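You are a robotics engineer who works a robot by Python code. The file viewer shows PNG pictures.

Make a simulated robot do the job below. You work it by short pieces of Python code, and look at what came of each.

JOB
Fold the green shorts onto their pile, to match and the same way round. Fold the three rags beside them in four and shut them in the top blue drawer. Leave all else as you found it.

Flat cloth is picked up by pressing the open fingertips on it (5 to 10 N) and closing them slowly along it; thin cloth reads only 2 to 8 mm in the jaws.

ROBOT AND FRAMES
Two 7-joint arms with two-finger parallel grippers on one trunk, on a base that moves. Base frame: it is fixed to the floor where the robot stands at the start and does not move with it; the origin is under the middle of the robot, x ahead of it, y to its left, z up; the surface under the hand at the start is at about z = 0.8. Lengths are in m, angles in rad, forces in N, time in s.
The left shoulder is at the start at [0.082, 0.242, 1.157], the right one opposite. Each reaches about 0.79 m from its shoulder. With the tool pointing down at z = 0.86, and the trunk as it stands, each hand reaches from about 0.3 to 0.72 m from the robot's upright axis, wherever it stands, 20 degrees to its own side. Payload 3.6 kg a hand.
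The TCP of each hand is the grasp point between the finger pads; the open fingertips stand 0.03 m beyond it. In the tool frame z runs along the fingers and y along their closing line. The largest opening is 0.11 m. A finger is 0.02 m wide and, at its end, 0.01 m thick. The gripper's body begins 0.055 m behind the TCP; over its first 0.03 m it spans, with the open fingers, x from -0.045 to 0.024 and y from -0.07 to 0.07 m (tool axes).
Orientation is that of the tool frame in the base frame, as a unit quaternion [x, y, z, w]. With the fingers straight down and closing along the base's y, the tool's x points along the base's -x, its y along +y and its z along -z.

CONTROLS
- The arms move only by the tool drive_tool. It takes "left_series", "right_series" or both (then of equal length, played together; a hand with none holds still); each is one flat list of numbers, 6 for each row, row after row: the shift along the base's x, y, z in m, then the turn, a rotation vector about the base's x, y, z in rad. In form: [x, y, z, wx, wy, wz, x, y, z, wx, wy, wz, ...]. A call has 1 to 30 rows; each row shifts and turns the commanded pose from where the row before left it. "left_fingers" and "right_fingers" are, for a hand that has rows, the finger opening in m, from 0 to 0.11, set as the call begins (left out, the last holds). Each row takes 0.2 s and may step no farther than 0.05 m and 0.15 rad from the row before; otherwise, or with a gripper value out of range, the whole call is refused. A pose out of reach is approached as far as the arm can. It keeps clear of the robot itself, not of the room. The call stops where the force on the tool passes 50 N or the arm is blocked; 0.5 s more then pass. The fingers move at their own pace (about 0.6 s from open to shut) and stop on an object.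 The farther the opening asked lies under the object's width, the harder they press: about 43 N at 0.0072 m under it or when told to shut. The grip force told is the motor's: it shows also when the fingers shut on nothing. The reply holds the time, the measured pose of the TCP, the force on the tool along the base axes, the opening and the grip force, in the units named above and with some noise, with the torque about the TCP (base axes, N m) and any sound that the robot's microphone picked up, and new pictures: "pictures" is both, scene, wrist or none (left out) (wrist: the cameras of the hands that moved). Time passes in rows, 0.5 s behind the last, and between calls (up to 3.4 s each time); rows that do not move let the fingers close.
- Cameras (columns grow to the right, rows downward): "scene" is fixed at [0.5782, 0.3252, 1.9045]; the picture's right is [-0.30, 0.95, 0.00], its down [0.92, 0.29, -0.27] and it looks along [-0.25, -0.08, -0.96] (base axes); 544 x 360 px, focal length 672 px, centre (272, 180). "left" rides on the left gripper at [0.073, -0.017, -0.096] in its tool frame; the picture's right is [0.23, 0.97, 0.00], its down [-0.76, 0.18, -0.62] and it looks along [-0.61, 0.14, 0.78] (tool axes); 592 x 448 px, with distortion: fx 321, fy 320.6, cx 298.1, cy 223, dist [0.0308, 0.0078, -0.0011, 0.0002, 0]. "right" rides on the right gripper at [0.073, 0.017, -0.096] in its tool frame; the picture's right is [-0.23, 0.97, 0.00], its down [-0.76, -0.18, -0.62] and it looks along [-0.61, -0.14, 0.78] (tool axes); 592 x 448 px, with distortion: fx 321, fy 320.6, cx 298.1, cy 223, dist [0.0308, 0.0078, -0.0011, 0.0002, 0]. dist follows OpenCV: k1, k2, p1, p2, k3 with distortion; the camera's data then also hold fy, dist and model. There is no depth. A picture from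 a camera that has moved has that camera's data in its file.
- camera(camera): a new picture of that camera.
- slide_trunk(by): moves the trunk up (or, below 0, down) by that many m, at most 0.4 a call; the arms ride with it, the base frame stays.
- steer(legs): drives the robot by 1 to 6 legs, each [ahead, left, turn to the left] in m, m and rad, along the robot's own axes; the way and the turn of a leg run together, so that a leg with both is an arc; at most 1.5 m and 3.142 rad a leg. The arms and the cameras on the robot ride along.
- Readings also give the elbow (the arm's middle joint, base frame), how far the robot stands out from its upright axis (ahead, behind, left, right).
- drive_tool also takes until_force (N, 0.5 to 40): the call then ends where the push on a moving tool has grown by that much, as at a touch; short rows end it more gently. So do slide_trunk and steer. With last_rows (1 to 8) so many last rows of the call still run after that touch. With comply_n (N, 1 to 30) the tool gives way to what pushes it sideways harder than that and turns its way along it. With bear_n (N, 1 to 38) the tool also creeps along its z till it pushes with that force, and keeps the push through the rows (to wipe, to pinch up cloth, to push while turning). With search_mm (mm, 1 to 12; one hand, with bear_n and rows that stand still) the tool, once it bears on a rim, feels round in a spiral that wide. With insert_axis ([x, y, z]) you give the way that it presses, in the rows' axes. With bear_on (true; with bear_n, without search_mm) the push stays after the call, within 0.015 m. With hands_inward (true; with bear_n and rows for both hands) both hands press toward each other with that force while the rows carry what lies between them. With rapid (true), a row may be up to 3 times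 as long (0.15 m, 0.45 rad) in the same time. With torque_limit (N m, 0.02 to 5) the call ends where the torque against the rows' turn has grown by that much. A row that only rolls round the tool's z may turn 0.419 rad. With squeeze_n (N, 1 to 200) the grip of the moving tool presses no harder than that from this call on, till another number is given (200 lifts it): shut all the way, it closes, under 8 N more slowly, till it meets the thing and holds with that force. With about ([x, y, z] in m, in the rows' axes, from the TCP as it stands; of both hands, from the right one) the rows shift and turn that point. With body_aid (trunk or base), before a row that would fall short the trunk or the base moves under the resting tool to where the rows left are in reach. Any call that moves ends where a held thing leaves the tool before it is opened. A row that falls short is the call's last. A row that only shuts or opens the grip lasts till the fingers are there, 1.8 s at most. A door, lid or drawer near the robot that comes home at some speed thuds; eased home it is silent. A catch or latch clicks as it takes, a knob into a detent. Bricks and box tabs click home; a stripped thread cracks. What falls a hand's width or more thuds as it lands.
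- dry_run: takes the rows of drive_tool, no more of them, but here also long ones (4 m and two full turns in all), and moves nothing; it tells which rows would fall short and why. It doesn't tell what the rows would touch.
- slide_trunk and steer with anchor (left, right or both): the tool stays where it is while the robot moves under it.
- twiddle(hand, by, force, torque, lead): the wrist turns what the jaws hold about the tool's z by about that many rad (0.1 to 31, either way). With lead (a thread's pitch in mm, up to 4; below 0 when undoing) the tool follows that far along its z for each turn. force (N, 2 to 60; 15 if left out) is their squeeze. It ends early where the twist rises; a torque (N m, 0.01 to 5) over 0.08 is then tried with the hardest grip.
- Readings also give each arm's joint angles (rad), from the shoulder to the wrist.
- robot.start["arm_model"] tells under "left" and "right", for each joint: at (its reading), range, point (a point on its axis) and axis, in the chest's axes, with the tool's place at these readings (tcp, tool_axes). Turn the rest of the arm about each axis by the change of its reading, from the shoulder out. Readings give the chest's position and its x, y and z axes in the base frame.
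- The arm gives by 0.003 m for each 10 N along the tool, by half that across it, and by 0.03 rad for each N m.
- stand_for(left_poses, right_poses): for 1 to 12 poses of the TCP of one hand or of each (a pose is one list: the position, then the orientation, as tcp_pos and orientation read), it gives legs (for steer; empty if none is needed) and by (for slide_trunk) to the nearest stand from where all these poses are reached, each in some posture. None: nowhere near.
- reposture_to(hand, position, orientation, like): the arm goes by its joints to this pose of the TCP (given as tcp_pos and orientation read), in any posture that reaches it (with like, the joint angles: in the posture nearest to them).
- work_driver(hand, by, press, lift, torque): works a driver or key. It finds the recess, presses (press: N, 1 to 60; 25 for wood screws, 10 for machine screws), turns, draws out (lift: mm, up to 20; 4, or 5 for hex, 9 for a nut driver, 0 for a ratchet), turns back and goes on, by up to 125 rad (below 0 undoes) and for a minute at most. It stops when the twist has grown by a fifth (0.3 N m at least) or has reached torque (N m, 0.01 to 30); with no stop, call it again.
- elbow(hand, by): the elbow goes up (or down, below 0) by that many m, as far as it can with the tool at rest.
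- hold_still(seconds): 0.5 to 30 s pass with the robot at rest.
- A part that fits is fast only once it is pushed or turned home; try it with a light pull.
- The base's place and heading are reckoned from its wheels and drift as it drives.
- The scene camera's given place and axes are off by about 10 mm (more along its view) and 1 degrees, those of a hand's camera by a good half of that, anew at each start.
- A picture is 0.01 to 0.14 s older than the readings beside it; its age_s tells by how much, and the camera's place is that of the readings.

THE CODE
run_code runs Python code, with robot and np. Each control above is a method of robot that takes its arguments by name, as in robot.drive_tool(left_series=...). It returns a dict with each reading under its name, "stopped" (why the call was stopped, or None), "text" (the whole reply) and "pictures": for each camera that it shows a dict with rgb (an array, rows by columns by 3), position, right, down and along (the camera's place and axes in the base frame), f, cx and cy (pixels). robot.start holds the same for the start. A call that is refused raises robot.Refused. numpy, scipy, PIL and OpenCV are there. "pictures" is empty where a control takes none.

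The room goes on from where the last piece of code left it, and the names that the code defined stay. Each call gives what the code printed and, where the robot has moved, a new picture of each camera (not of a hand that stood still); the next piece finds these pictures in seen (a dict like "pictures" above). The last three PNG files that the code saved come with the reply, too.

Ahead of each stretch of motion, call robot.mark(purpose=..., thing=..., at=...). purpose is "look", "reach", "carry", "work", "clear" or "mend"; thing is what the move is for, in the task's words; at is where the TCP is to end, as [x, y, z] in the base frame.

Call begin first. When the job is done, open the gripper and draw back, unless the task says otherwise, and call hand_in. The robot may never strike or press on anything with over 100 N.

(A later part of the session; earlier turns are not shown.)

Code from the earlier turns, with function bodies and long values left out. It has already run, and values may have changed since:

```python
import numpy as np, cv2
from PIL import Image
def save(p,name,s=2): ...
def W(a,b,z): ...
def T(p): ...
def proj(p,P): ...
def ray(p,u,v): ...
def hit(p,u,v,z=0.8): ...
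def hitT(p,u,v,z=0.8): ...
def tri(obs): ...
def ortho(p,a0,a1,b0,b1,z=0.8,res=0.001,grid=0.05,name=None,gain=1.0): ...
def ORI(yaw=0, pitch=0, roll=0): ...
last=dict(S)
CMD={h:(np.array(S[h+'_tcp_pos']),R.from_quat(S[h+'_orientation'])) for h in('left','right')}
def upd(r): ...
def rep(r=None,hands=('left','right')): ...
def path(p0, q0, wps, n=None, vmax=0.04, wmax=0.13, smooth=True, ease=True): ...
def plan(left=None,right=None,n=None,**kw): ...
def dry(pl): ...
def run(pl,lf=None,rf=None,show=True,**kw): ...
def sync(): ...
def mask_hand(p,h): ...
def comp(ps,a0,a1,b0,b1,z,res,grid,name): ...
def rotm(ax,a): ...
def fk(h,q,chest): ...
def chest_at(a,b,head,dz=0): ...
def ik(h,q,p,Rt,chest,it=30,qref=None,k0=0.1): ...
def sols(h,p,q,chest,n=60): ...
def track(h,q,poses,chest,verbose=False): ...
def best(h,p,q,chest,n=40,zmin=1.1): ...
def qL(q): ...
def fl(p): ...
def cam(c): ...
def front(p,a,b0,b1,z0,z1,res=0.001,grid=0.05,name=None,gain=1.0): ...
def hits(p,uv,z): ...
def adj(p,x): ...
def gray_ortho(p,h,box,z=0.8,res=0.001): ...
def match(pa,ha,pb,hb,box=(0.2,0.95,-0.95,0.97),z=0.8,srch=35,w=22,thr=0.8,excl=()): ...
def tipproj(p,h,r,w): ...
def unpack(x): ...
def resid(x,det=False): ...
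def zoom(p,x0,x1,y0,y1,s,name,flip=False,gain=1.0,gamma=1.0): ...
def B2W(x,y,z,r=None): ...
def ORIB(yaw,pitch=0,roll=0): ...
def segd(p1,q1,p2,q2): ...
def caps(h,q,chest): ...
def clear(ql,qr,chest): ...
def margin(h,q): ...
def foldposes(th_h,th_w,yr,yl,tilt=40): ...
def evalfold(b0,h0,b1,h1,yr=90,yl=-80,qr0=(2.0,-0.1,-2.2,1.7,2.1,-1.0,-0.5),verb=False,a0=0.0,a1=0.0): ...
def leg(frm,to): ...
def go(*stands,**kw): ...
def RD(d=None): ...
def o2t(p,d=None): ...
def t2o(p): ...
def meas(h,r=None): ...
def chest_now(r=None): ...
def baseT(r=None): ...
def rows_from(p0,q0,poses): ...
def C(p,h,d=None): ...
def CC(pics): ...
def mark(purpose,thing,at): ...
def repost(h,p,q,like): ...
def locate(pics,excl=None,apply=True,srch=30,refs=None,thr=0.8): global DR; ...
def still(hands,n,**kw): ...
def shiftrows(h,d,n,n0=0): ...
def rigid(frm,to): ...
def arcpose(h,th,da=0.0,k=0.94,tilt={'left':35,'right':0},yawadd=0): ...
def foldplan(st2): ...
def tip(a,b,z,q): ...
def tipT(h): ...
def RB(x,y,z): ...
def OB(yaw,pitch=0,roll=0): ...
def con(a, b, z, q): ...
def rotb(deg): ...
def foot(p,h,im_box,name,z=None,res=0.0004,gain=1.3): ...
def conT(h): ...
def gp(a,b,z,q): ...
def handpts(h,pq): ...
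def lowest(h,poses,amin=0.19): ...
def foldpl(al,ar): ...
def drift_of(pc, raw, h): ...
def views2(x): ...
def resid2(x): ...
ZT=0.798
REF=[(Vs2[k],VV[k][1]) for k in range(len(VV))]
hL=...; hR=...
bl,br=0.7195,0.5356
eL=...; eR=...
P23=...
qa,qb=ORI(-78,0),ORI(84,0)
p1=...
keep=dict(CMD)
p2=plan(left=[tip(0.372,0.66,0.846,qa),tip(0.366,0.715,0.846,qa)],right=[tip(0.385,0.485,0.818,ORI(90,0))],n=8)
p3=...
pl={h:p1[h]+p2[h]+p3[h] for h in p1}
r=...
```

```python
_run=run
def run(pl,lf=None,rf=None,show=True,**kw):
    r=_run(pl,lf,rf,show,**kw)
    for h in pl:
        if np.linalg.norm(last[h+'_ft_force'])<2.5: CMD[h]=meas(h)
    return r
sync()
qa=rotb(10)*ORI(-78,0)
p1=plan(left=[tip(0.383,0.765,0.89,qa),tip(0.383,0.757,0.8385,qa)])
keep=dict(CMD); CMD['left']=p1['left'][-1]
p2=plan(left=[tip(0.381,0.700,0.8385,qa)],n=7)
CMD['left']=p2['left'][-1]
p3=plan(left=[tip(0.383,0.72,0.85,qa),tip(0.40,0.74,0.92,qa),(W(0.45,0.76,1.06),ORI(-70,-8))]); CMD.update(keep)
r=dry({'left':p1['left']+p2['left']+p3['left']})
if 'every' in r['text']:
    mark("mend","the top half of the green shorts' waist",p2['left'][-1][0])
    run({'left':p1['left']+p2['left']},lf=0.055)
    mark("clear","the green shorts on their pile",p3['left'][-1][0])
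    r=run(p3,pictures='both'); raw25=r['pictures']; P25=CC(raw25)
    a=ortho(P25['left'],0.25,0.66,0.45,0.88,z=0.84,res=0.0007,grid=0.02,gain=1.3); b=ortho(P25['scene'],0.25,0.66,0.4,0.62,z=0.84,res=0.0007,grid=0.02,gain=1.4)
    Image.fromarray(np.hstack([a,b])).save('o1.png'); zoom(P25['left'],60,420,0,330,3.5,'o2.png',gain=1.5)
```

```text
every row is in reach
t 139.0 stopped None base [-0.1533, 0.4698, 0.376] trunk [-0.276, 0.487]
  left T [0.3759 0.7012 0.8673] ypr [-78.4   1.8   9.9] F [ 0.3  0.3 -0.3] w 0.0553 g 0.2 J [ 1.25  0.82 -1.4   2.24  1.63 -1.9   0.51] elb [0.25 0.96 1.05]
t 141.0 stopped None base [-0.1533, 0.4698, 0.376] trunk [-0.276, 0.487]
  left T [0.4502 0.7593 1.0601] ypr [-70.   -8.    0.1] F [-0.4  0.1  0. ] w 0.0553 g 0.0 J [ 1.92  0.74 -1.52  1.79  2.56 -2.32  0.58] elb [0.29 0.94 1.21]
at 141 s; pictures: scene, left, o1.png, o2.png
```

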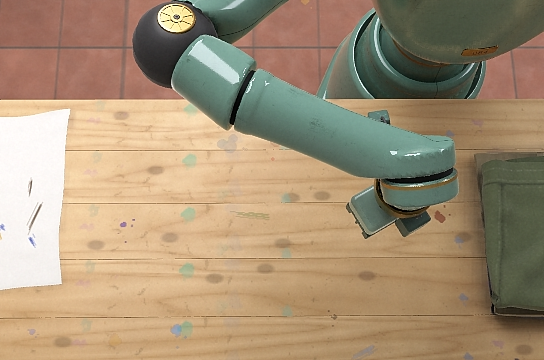

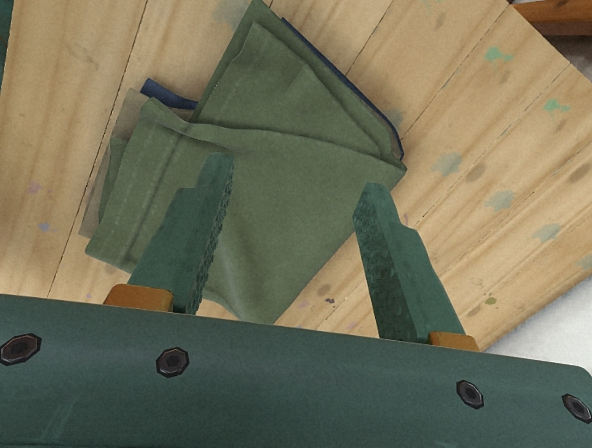

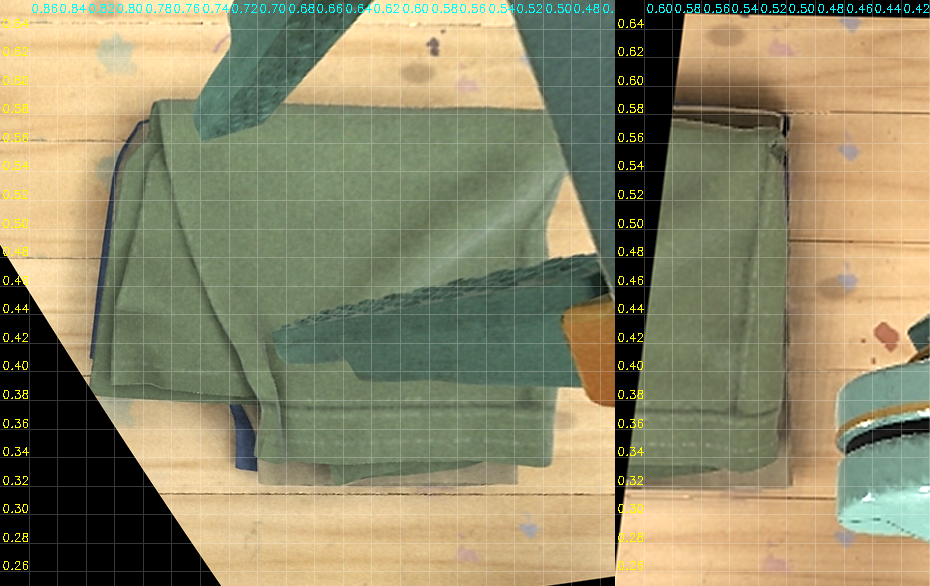

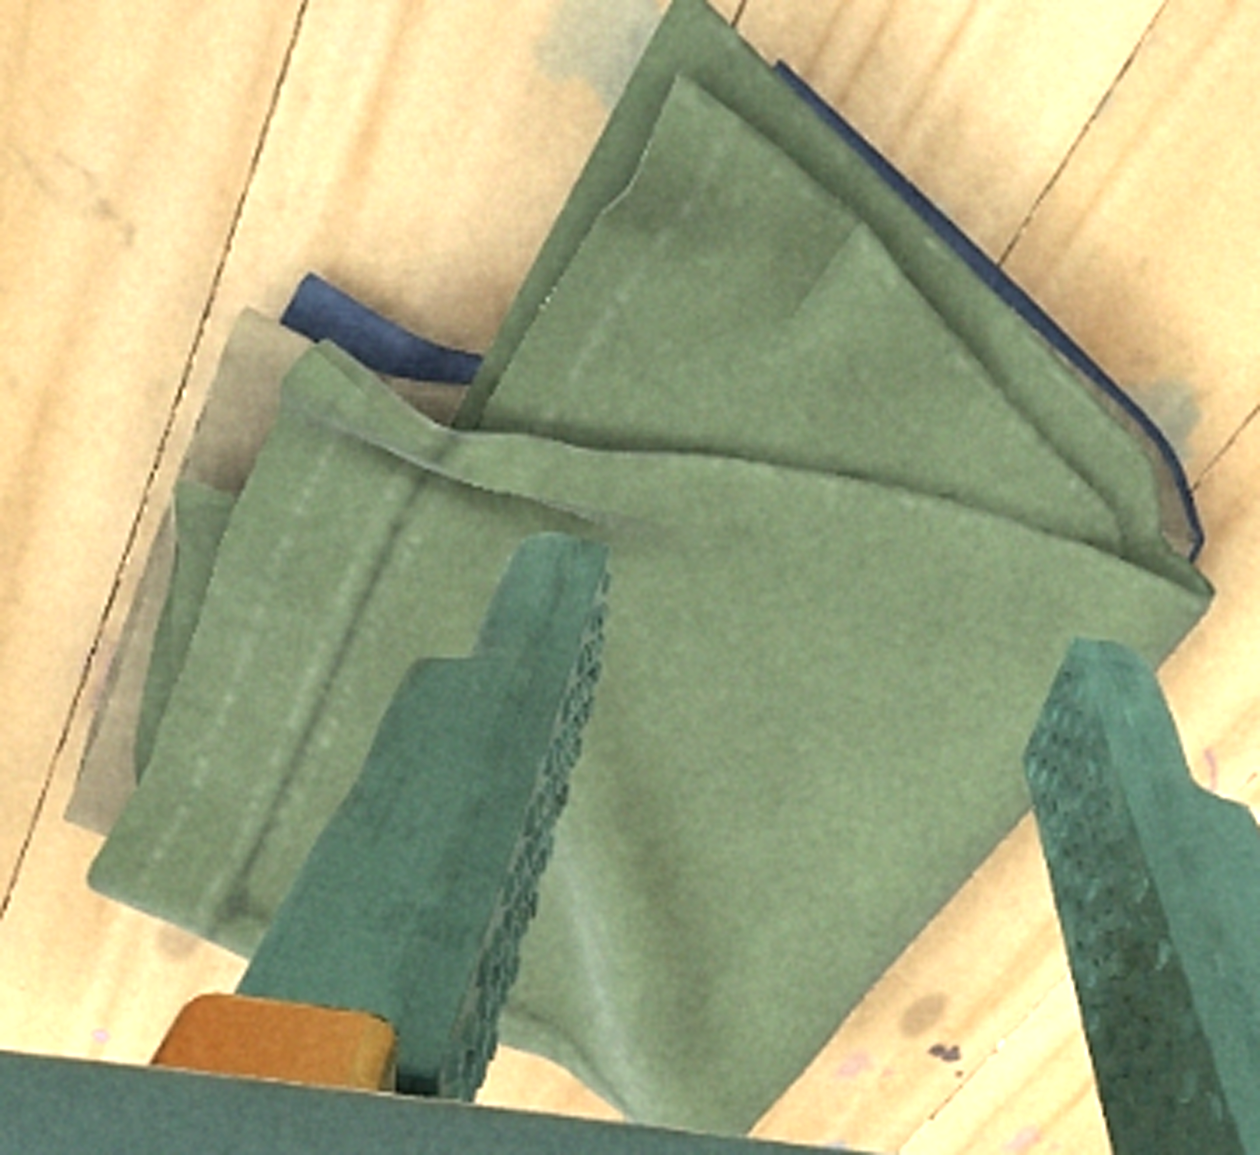

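```python
mark("reach","the crumpled grey rag",W(0.68,-0.33,0.85))
r=go((-0.06,-0.09,10))
raw26={'scene':r['pictures']['scene'],'left':cam('left'),'right':cam('right')}
REF.append((C(raw26['scene'],'scene'),'scene')); REF.append((C(raw25['scene'],'scene'),'scene'))
locate(raw26,excl=[(0.61,0.83,-0.52,-0.23),(0.0,0.225,-2,2),(0.93,2,-2,2),(0.25,0.66,0.45,0.9)],srch=25); P26=CC(raw26)
comp([mask_hand(P26['left'],'left'),mask_hand(P26['right'],'right')],0.2,0.95,-0.7,0.3,ZT,0.0008,0.05,'o1.png')
```

```text
legs [[-0.135, -0.565, 0.058]] base [-0.067 -0.078 10.032]
t 144.9 stopped None base [-0.0636, -0.0928, 0.435] trunk [-0.276, 0.487]
  left T [0.376  0.2205 1.06  ] ypr [-66.7  -7.7   0.2] F [-0.   0.2 -0.1] w 0.0553 g 0.1 J [ 1.92  0.74 -1.52  1.79  2.55 -2.32  0.58] elb [0.18 0.4  1.21]
  right T [ 0.4128 -0.2394  1.0457] ypr [33.3 -0.4  0. ] F [-0.   0.3  0.1] w 0.0452 g 0.1 J [ 2.17  0.93 -1.83  2.02  2.43 -1.87  1.24] elb [ 0.25 -0.51  1.24]
n 418 inl 391 shift [-0.0015  0.0103  0.    ] deg 0.14 at [ 0.5  -0.06  0.  ]
   right 220 [-0.0007  0.0123  0.    ]
   left 198 [-0.0024  0.0081  0.    ]
DR [0.0151 0.0093 0.0436] base [-0.068 -0.069 10.171]
at 145 s; pictures: scene, right, left, o1.png
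```

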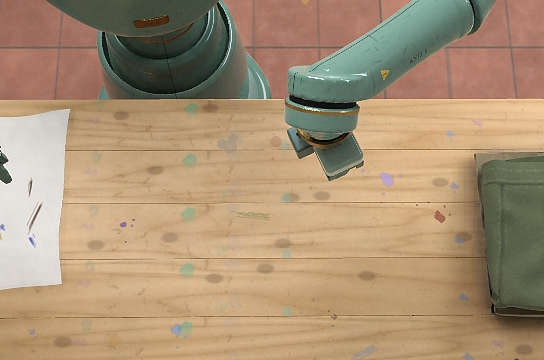

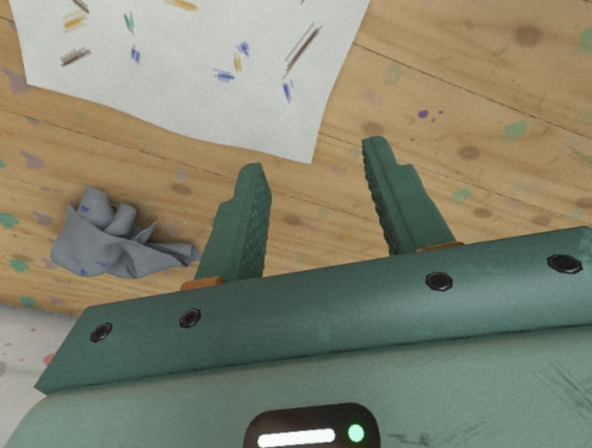

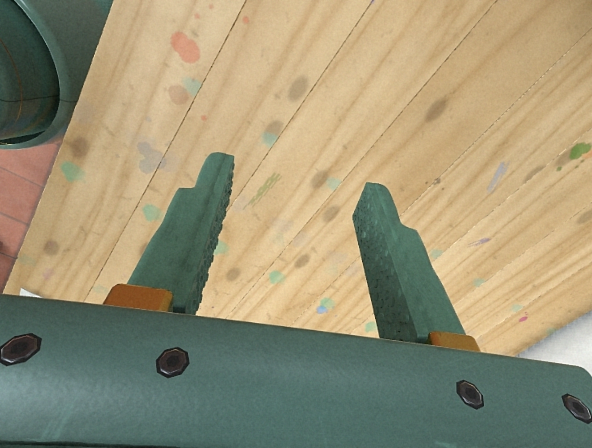

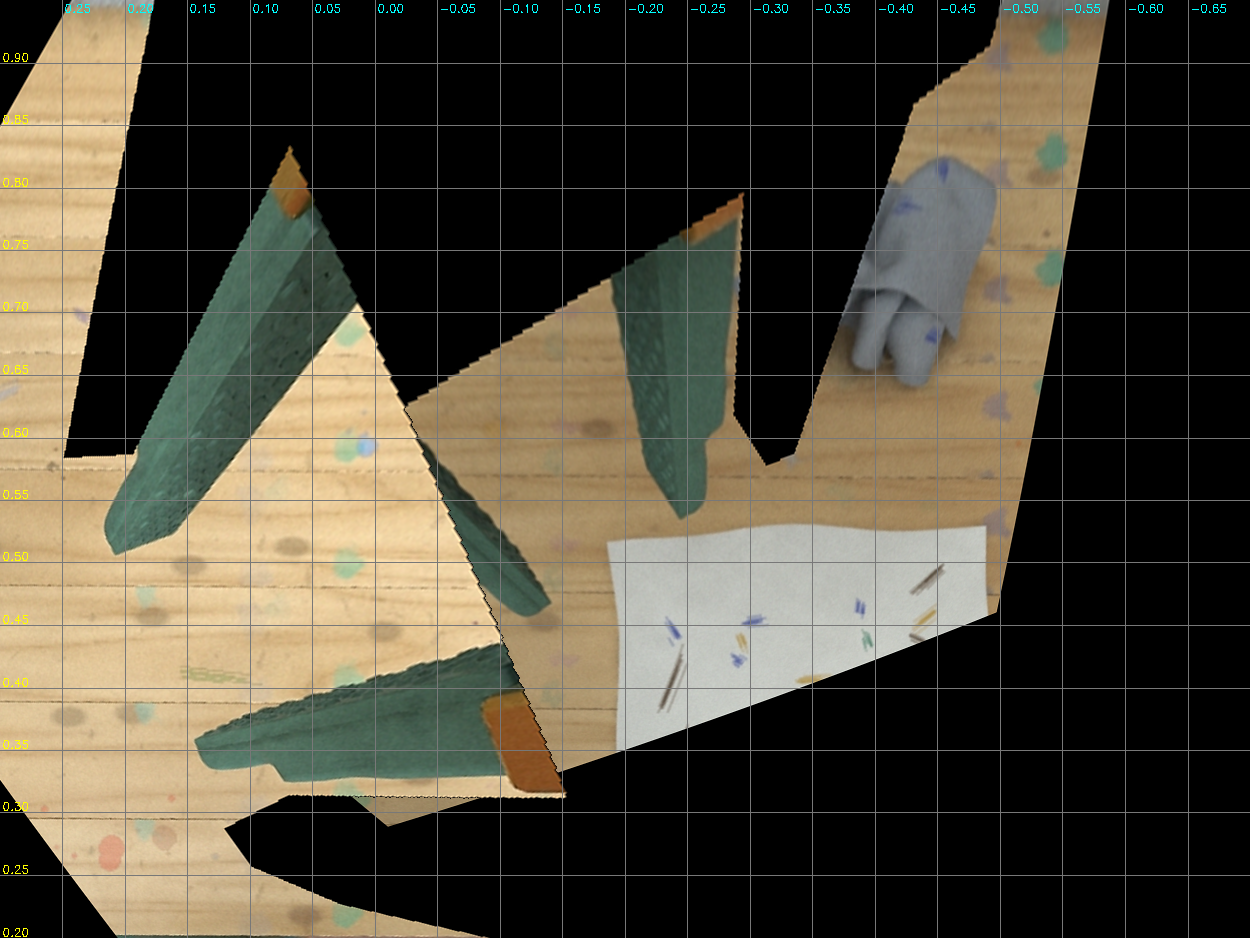

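```python
pl=plan(right=[(W(0.625,-0.345,0.935),ORI(8,3))])
r=dry(pl)
if 'every' in r['text']:
    r=run(pl,rf=0.11,pictures='wrist'); P27=CC(r['pictures'])
    ortho(P27['right'],0.6,0.85,-0.52,-0.22,z=0.815,res=0.0003,grid=0.02,gain=1.5,name='o1.png')
    zoom(P26['right'],35,215,170,295,7,'o2.png',flip=True,gain=1.6)
```

```text
every row is in reach
t 147.2 stopped None base [-0.0636, -0.0926, 0.435] trunk [-0.276, 0.487]
  right T [ 0.6246 -0.3461  0.9343] ypr [ 8.1  3.  -0. ] F [-0.  -0.4 -0.1] w 0.1096 g 0.1 J [ 1.76  0.72 -1.76  0.95  2.17 -1.66  0.76] elb [ 0.3  -0.45  1.16]
at 147 s; pictures: scene, right, o1.png, o2.png
```

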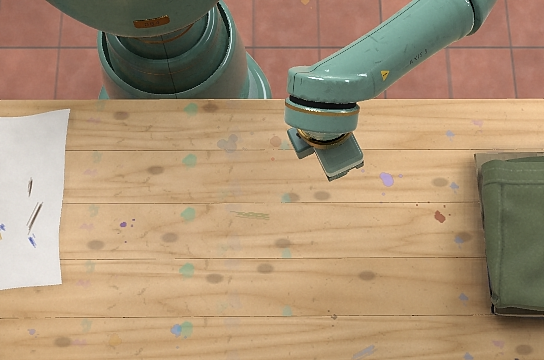

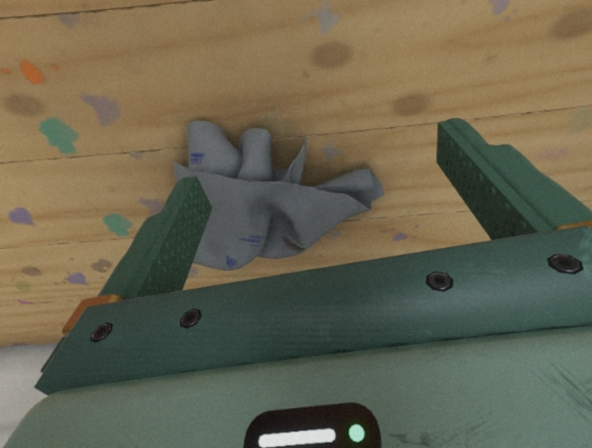

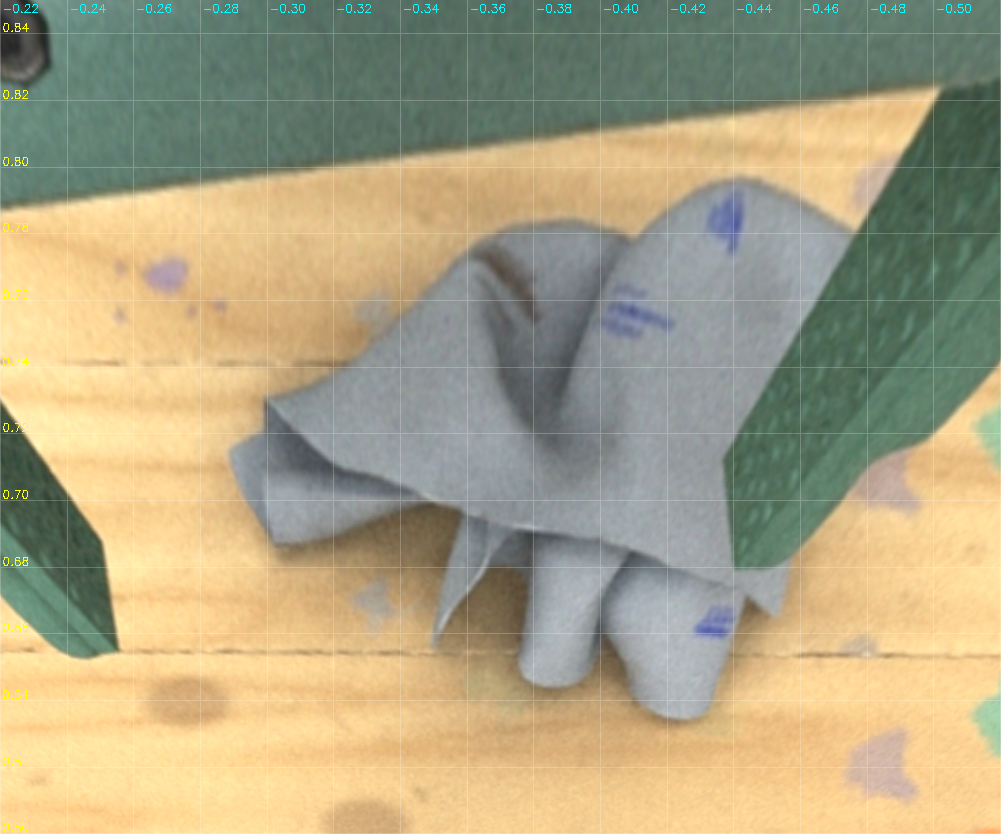

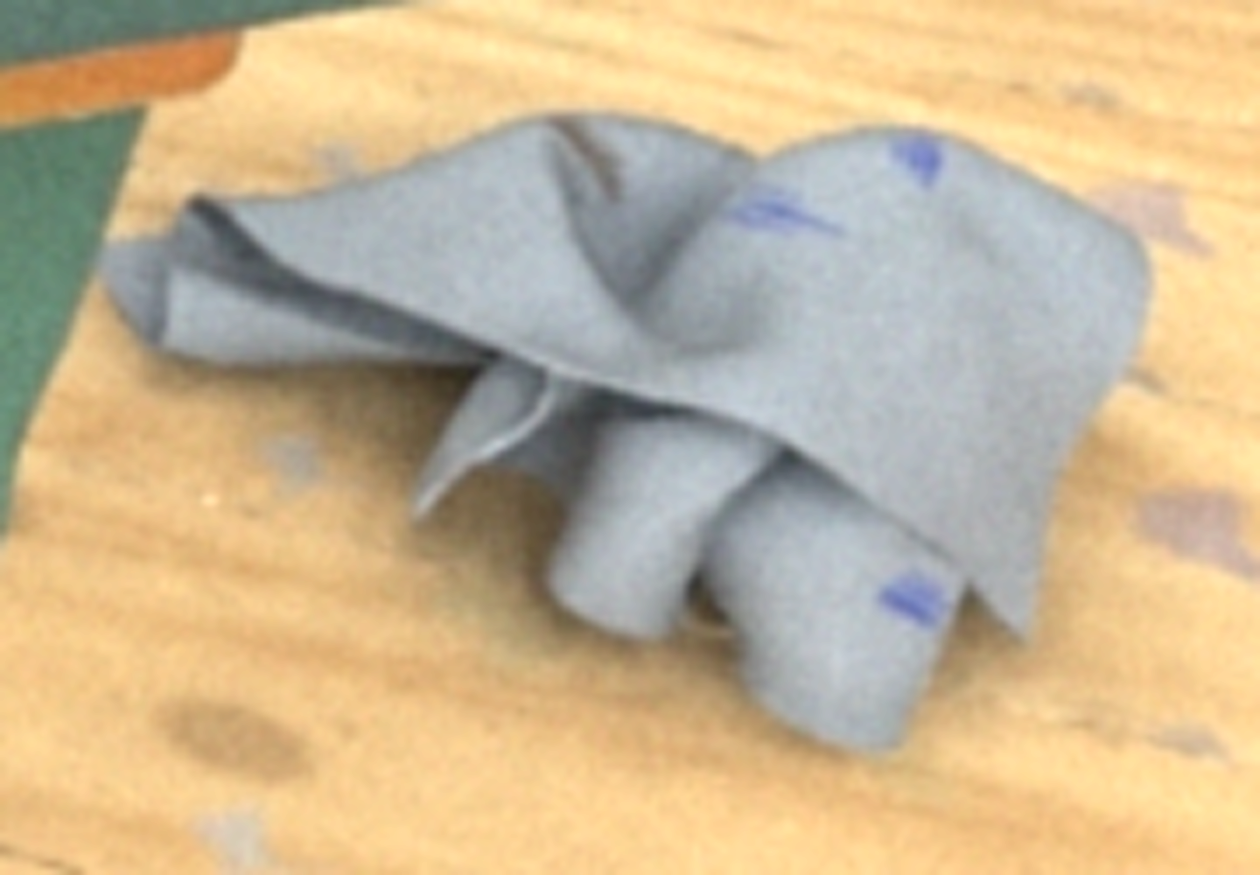

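```python
def unflip(x,y,x0,x1,y0,y1,s): return x1-1-((x+0.5)/s-0.5), y1-1-((y+0.5)/s-0.5)
def from_ortho(p,x,y,box,z,res): return proj(p,W(box[1]-y*res,box[3]-x*res,z))
bx=(0.6,0.85,-0.52,-0.22)
for nm,o,zz in(('C2 tip',(434,645),(415,520)),('C2 root top',(490,535),(550,375)),('C1 tip',(779,615),(1028,640)),('left top',(267,398),(190,200)),('left low',(276,543),(160,345)),('roll tip',(552,686),(620,635)),('blue',(715,622),(915,600)),('edge mid',(628,550),(780,440))):
    X,e=tri([(P27['right'],*from_ortho(P27['right'],*o,bx,0.815,0.0003)),(P26['right'],*unflip(*zz,35,215,170,295,7))]); print(nm,T(X).round(4),np.round(e,1))
zoom(P27['right'],160,400,105,285,5,'o2.png',flip=True,gain=1.7)
```

```text
C2 tip [ 0.6564 -0.3512  0.8138] [1.6 1. ]
C2 root top [ 0.6704 -0.3644  0.8436] [0. 0.]
C1 tip [ 0.6704 -0.4592  0.8062] [1.4 1. ]
left top [ 0.73   -0.3006  0.8144] [1.2 0.7]
left low [ 0.6918 -0.3015  0.8074] [0.4 0.2]
roll tip [ 0.6466 -0.3888  0.8078] [3.  1.9]
blue [ 0.6607 -0.4337  0.8197] [1.5 1. ]
edge mid [ 0.6636 -0.3999  0.8476] [1.1 0.7]
at 147 s; pictures: o2.png
```

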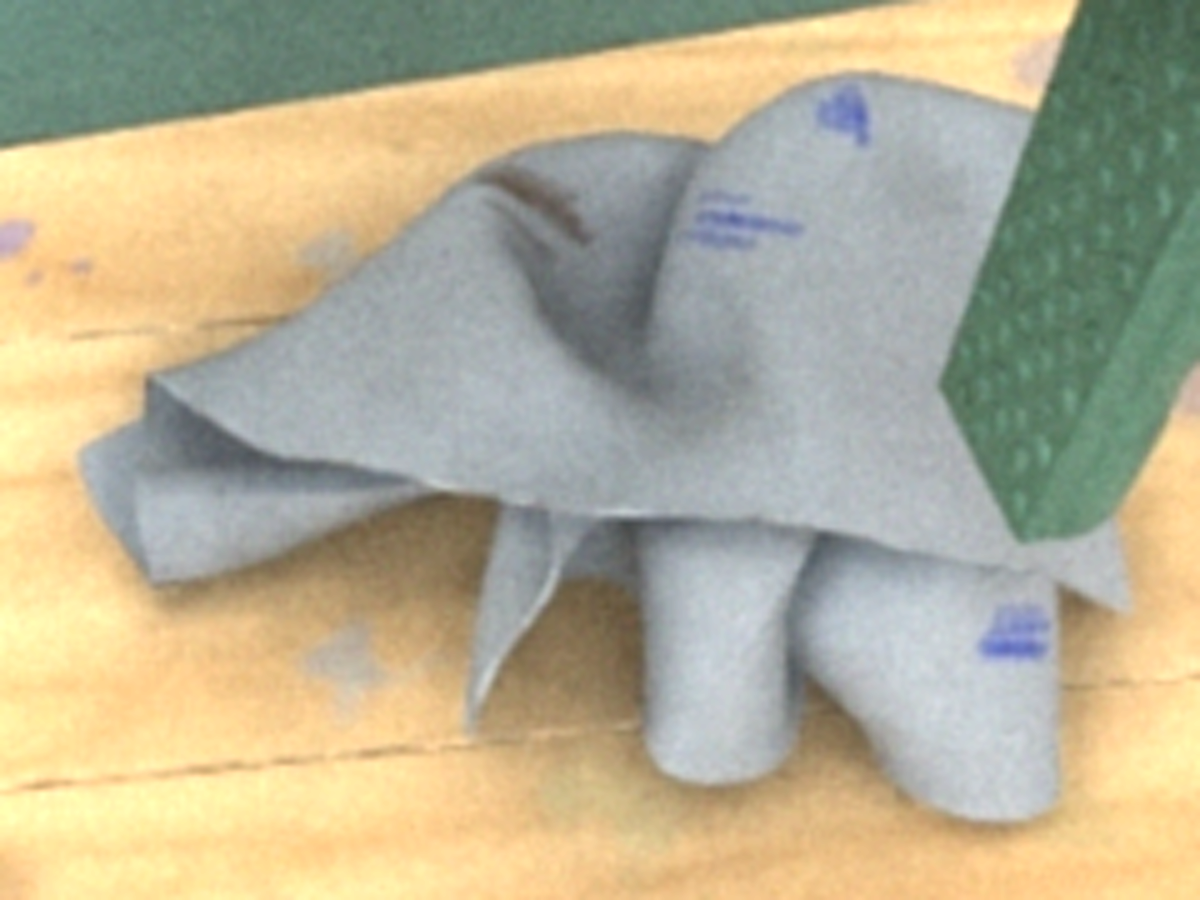

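```python
qg=ORI(-12,40); zt=qg.apply([0,0,1])
tgt=tip(0.677,-0.3555,0.8095,qg)
pl=plan(right=[(tgt[0]-zt*0.055+[0,0,0.01],qg),(tgt[0]-zt*0.02,qg)],vmax=0.03)
print(lowest('right',pl['right']+[tgt])); r=dry({'right':pl['right']+[tgt]})
if 'every' in r['text']:
    mark("reach","a corner of the grey rag",tgt[0])
    r=run(pl,rf=0.028,pictures='wrist'); P28=CC(r['pictures']); zoom(P28['right'],170,450,60,290,4,'o1.png',flip=True,gain=1.6)
```

```text
[ 0.529 -0.324  0.835]
every row is in reach
t 150.1 stopped None base [-0.0636, -0.0925, 0.435] trunk [-0.276, 0.487]
  right T [ 0.6455 -0.3491  0.8481] ypr [-12.2  39.7   0.3] F [-0.5  0.1  0.7] w 0.027 g 0.1 J [ 1.6   0.87 -1.88  1.4   1.04 -0.97  1.63] elb [ 0.27 -0.49  1.12]
at 150 s; pictures: scene, right, o1.png
```

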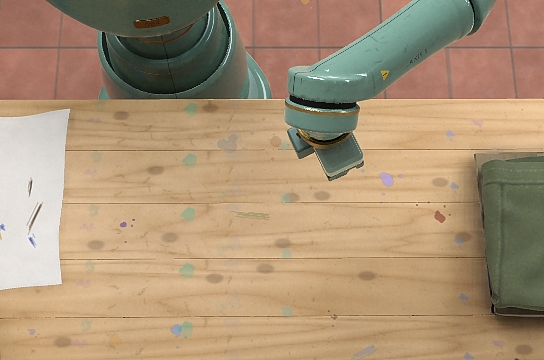

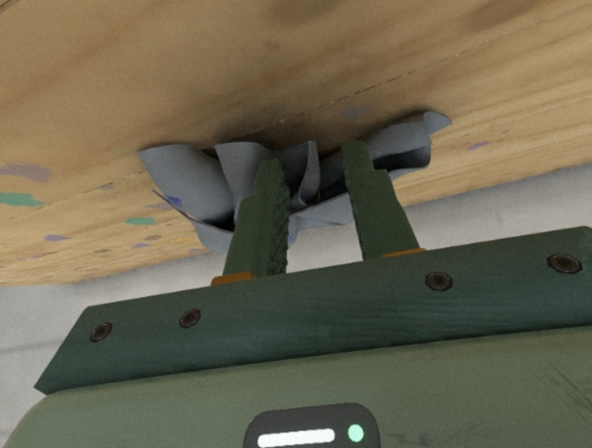

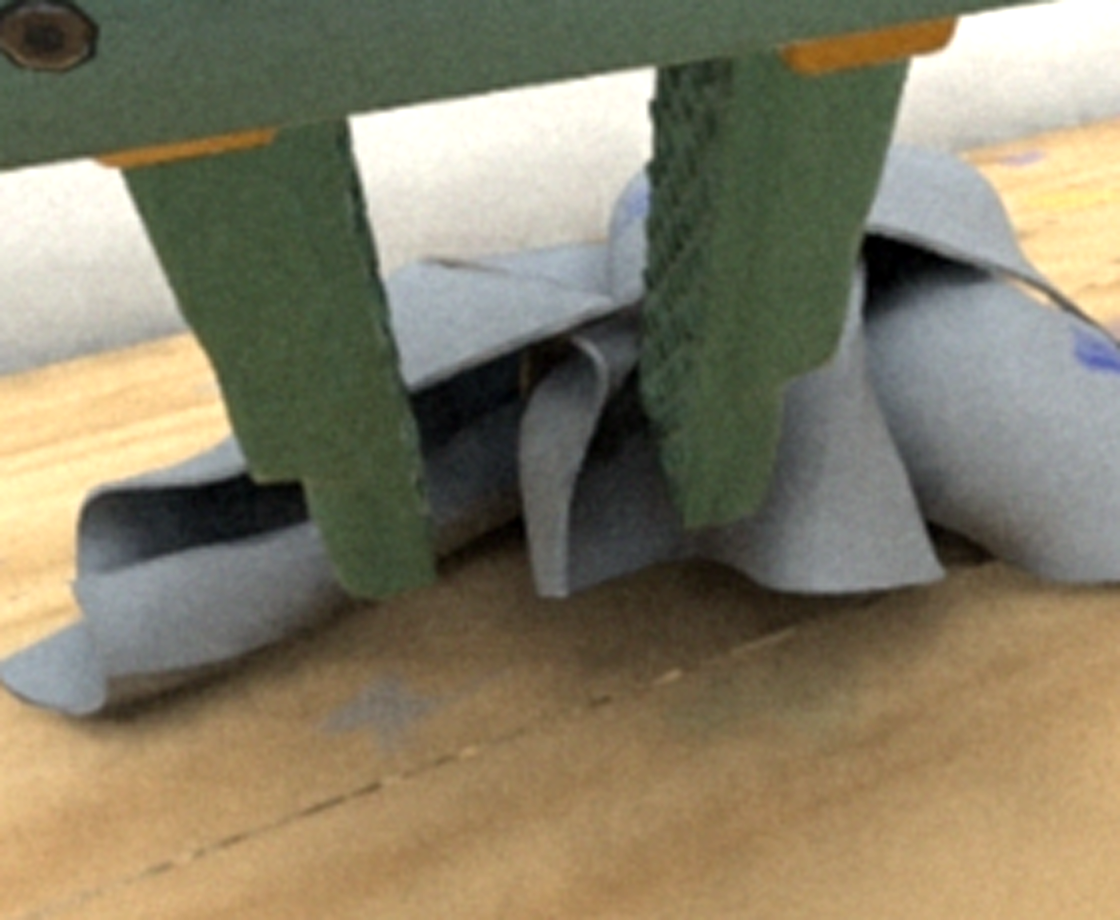

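```python
X,e=tri([(P27['right'],*from_ortho(P27['right'],434,645,bx,0.815,0.0003)),(P26['right'],*unflip(415,520,35,215,170,295,7)),(P28['right'],*unflip(560,597,170,450,60,290,4))]); print(T(X).round(4),np.round(e,1))
X2,e=tri([(P27['right'],*from_ortho(P27['right'],487,560,bx,0.815,0.0003)),(P26['right'],*unflip(545,405,35,215,170,295,7)),(P28['right'],*unflip(603,370,170,450,60,290,4))]); print(T(X2).round(4),np.round(e,1))
print(tipT('right'))
```

```text
[ 0.657  -0.3511  0.8129] [1.3 1.2 1.2]
[ 0.6708 -0.3654  0.8339] [1.7 1.5 1.5]
[ 0.66429106 -0.35295936  0.82500744]
at 150 s; pictures: none, as the robot has not moved
```

```python
tgt=tip(0.675,-0.3555,0.8095,qg)
run(plan(right=[tgt],n=2),show=False)
mark("work","pinch the grey rag's corner",tgt[0])
r=still(('right',),5,rf=0.0,squeeze_n=35)
print(r['text'][:10])
if last['right_width']>0.0008:
    pl=plan(right=[tip(0.665,-0.35,0.85,qg),tip(0.60,-0.30,1.10,ORI(10,55)),tip(0.50,-0.16,1.27,ORI(50,75))],vmax=0.04)
    r=dry(pl)
```

```text
t 152.9 stopped None base [-0.0636, -0.0925, 0.435] trunk [-0.276, 0.487]
  right T [ 0.656  -0.3512  0.8332] ypr [-12.   40.1  -0.3] F [-0.3  0.2  0.6] w 0.0019 g 42.7 J [ 1.57  0.83 -1.91  1.31  1.02 -0.91  1.61] elb [ 0.28 -0.48  1.11]
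t: 152.9
l
every row is in reach
at 153 s; pictures: scene, right
```

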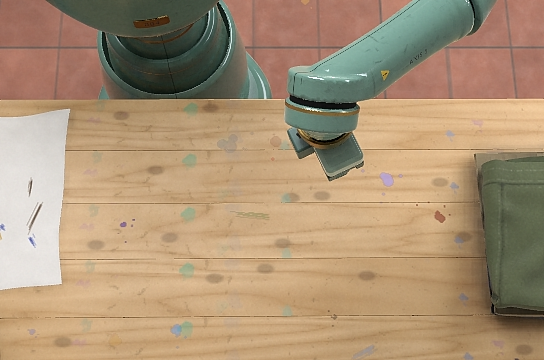

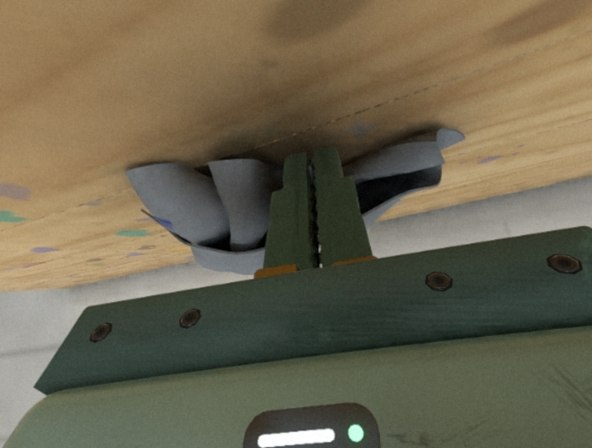

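```python
pl=plan(right=[tip(0.668,-0.35,0.86,qg),tip(0.66,-0.33,1.12,ORI(5,52)),tip(0.62,-0.26,1.25,ORI(25,62)),tip(0.48,-0.03,1.255,ORI(65,62))],
        left=[(W(0.38,0.19,1.08),ORI(-68,50))],vmax=0.04)
print(len(pl['left'])); r=dry(pl)
if 'every' in r['text']:
    mark("carry","the grey rag, to spread it out",pl['right'][-1][0])
    r=run(pl,lf=0.11); upd(robot.hold_still(seconds=1.0))
    P29=CC({c:cam(c) for c in('left','right','scene')})
    save(P29['left']['rgb'][::-1,::-1].copy(),'l1.png',2)
```

```text
20
every row is in reach
t 157.4 stopped None base [-0.0636, -0.0926, 0.435] trunk [-0.276, 0.487]
  left T [0.3805 0.1899 1.081 ] ypr [-67.8  50.    0.3] F [0.3 0.4 1.4] w 0.11 g 0.0 J [ 1.29  1.04 -0.85  1.96  2.31 -1.4  -0.13] elb [0.1  0.46 1.1 ]
  right T [ 0.4691 -0.0544  1.2686] ypr [64.8 61.9  0.1] F [0.3 0.  0. ] w 0.0019 g 42.8 J [ 2.15  0.82 -1.43  1.87  2.02 -0.97  0.5 ] elb [ 0.27 -0.48  1.26]
at 159 s; pictures: scene, right, left, l1.png
```

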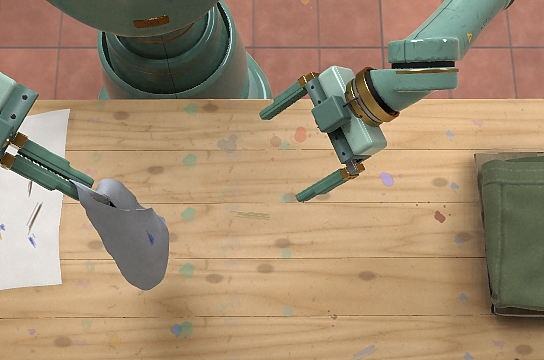

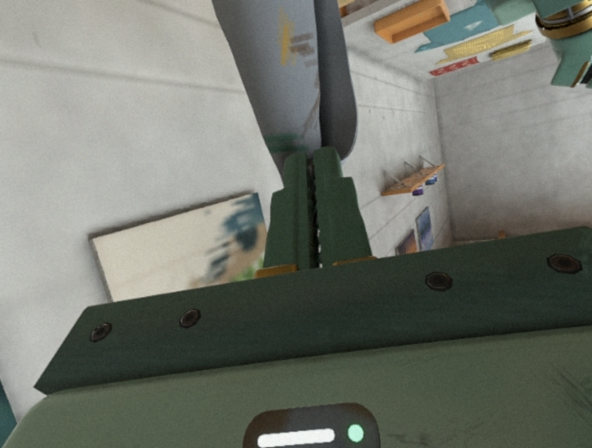

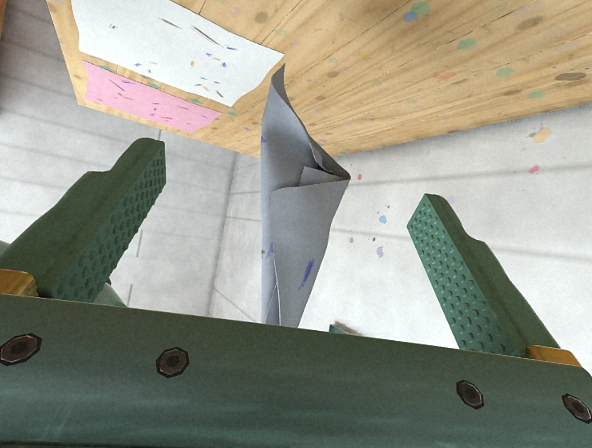

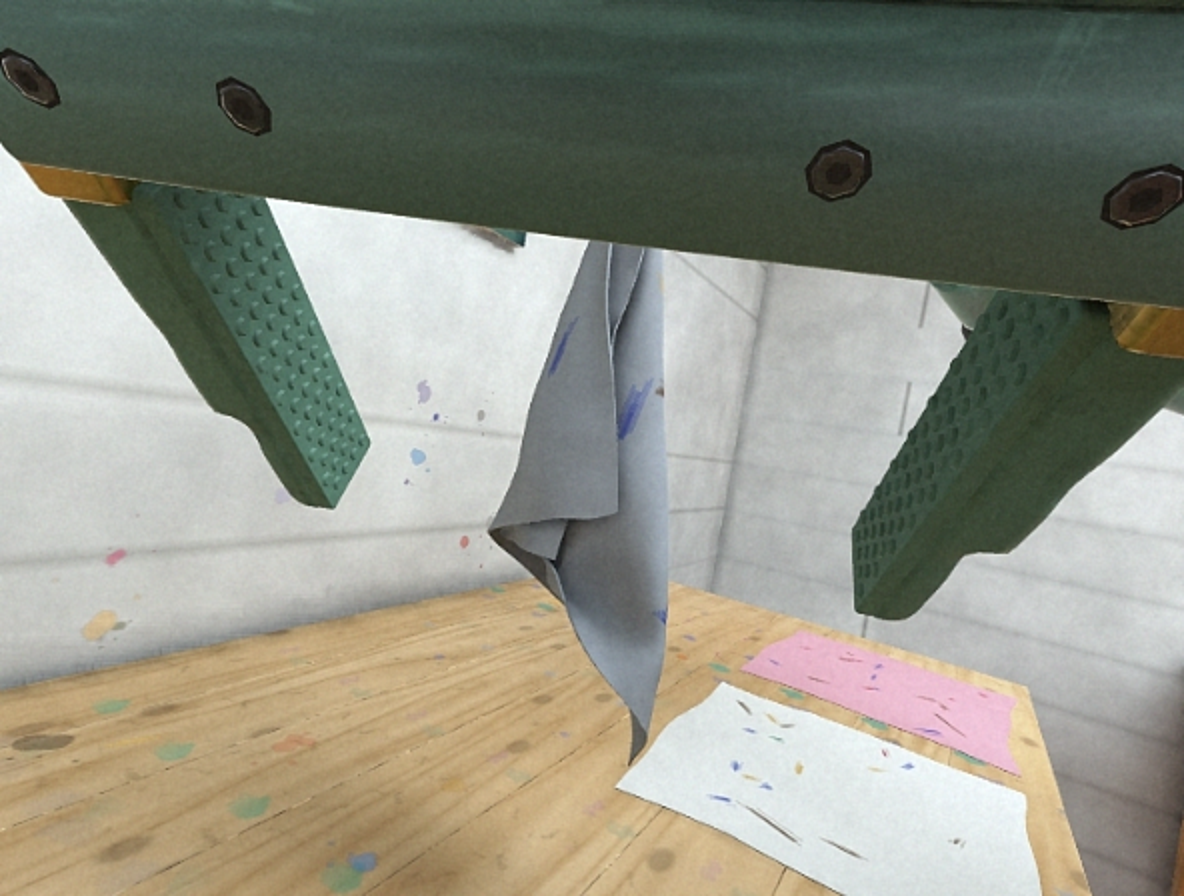

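```python
zoom(P29['left'],230,380,50,330,4,'o1.png',flip=True,gain=1.3)
im=P29['scene']['rgb'].copy(); big=cv2.resize(im[160:300,60:200],None,fx=7,fy=7,interpolation=cv2.INTER_CUBIC)
big=np.clip(big*1.4,0,255).astype(np.uint8)
d=ray(P29['left'],272.5,190.5) 
uv=unflip(618,514,0,592,0,448,2); print(uv); d=ray(P29['left'],*uv); g=W(*tipT('right'))
for s in np.arange(0.2,0.42,0.02):
    X=P29['left']['position']+d*s; q=proj(P29['scene'],X); print(round(s,2),T(X).round(3),np.linalg.norm(X-g).round(3),q.round(1))
    c=(int((q[0]-60+.5)*7),int((q[1]-160+.5)*7)); cv2.circle(big,c,3,(255,0,0),-1); cv2.putText(big,'%.2f'%s,(c[0]+4,c[1]-4),0,0.4,(255,255,0),1)
Image.fromarray(big).save('o2.png'); print(T(g))
```

```text
(282.25, 190.25)
0.2 [0.412 0.112 1.054] 0.254 [237.5 177. ]
0.22 [0.421 0.094 1.052] 0.245 [224.  184.4]
0.24 [0.43  0.076 1.049] 0.237 [210.5 191.7]
0.26 [0.439 0.058 1.047] 0.23 [197. 199.]
0.28 [0.448 0.041 1.044] 0.225 [183.5 206.3]
0.3 [0.457 0.023 1.041] 0.221 [170.  213.7]
0.32 [0.466 0.005 1.039] 0.219 [156.4 221. ]
0.34 [ 0.475 -0.012  1.036] 0.219 [142.9 228.3]
0.36 [ 0.483 -0.03   1.033] 0.221 [129.4 235.6]
0.38 [ 0.492 -0.048  1.031] 0.225 [115.9 243. ]
0.4 [ 0.501 -0.066  1.028] 0.23 [102.4 250.3]
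[ 0.48027873 -0.0301243   1.25440329]
at 159 s; pictures: o1.png, o2.png
```

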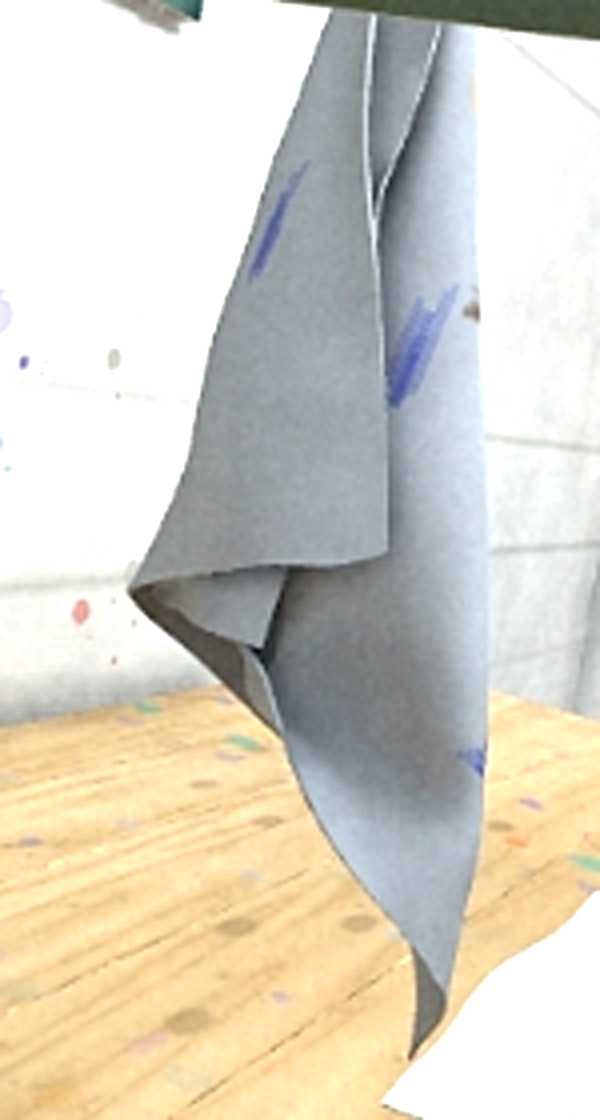

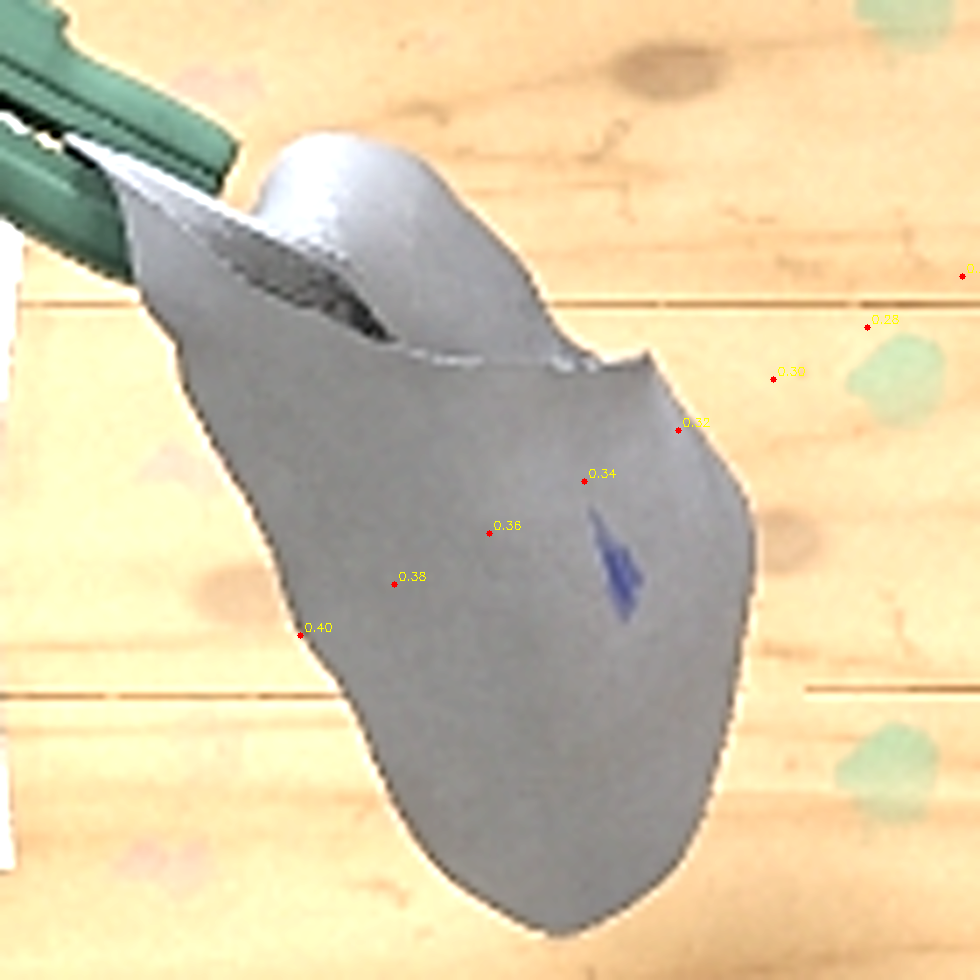

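```python
P30=CC({c:cam(c) for c in('left','scene')})
a=np.hstack([P29['scene']['rgb'][160:300,60:200],P30['scene']['rgb'][160:300,60:200]]); b=np.hstack([P29['left']['rgb'][50:330,230:370],P30['left']['rgb'][50:330,230:370]])
save(np.vstack([a,b]),'o1.png',3)
big=cv2.resize(P30['scene']['rgb'][60:220,0:400],None,fx=3.5,fy=3.5,interpolation=cv2.INTER_CUBIC)
for h in('left','right'):
    p,q=meas(h); w=last[h+'_width']
    for s in(-1,1):
        for x in(-.01,.01):
            u=proj(P30['scene'],p+q.apply([x,s*w/2,0.03])); cv2.circle(big,(int((u[0]+.5)*3.5),int((u[1]-60+.5)*3.5)),2,(255,0,0),-1)
Image.fromarray(big).save('o2.png')
```

```text
at 162 s; pictures: o1.png, o2.png
```

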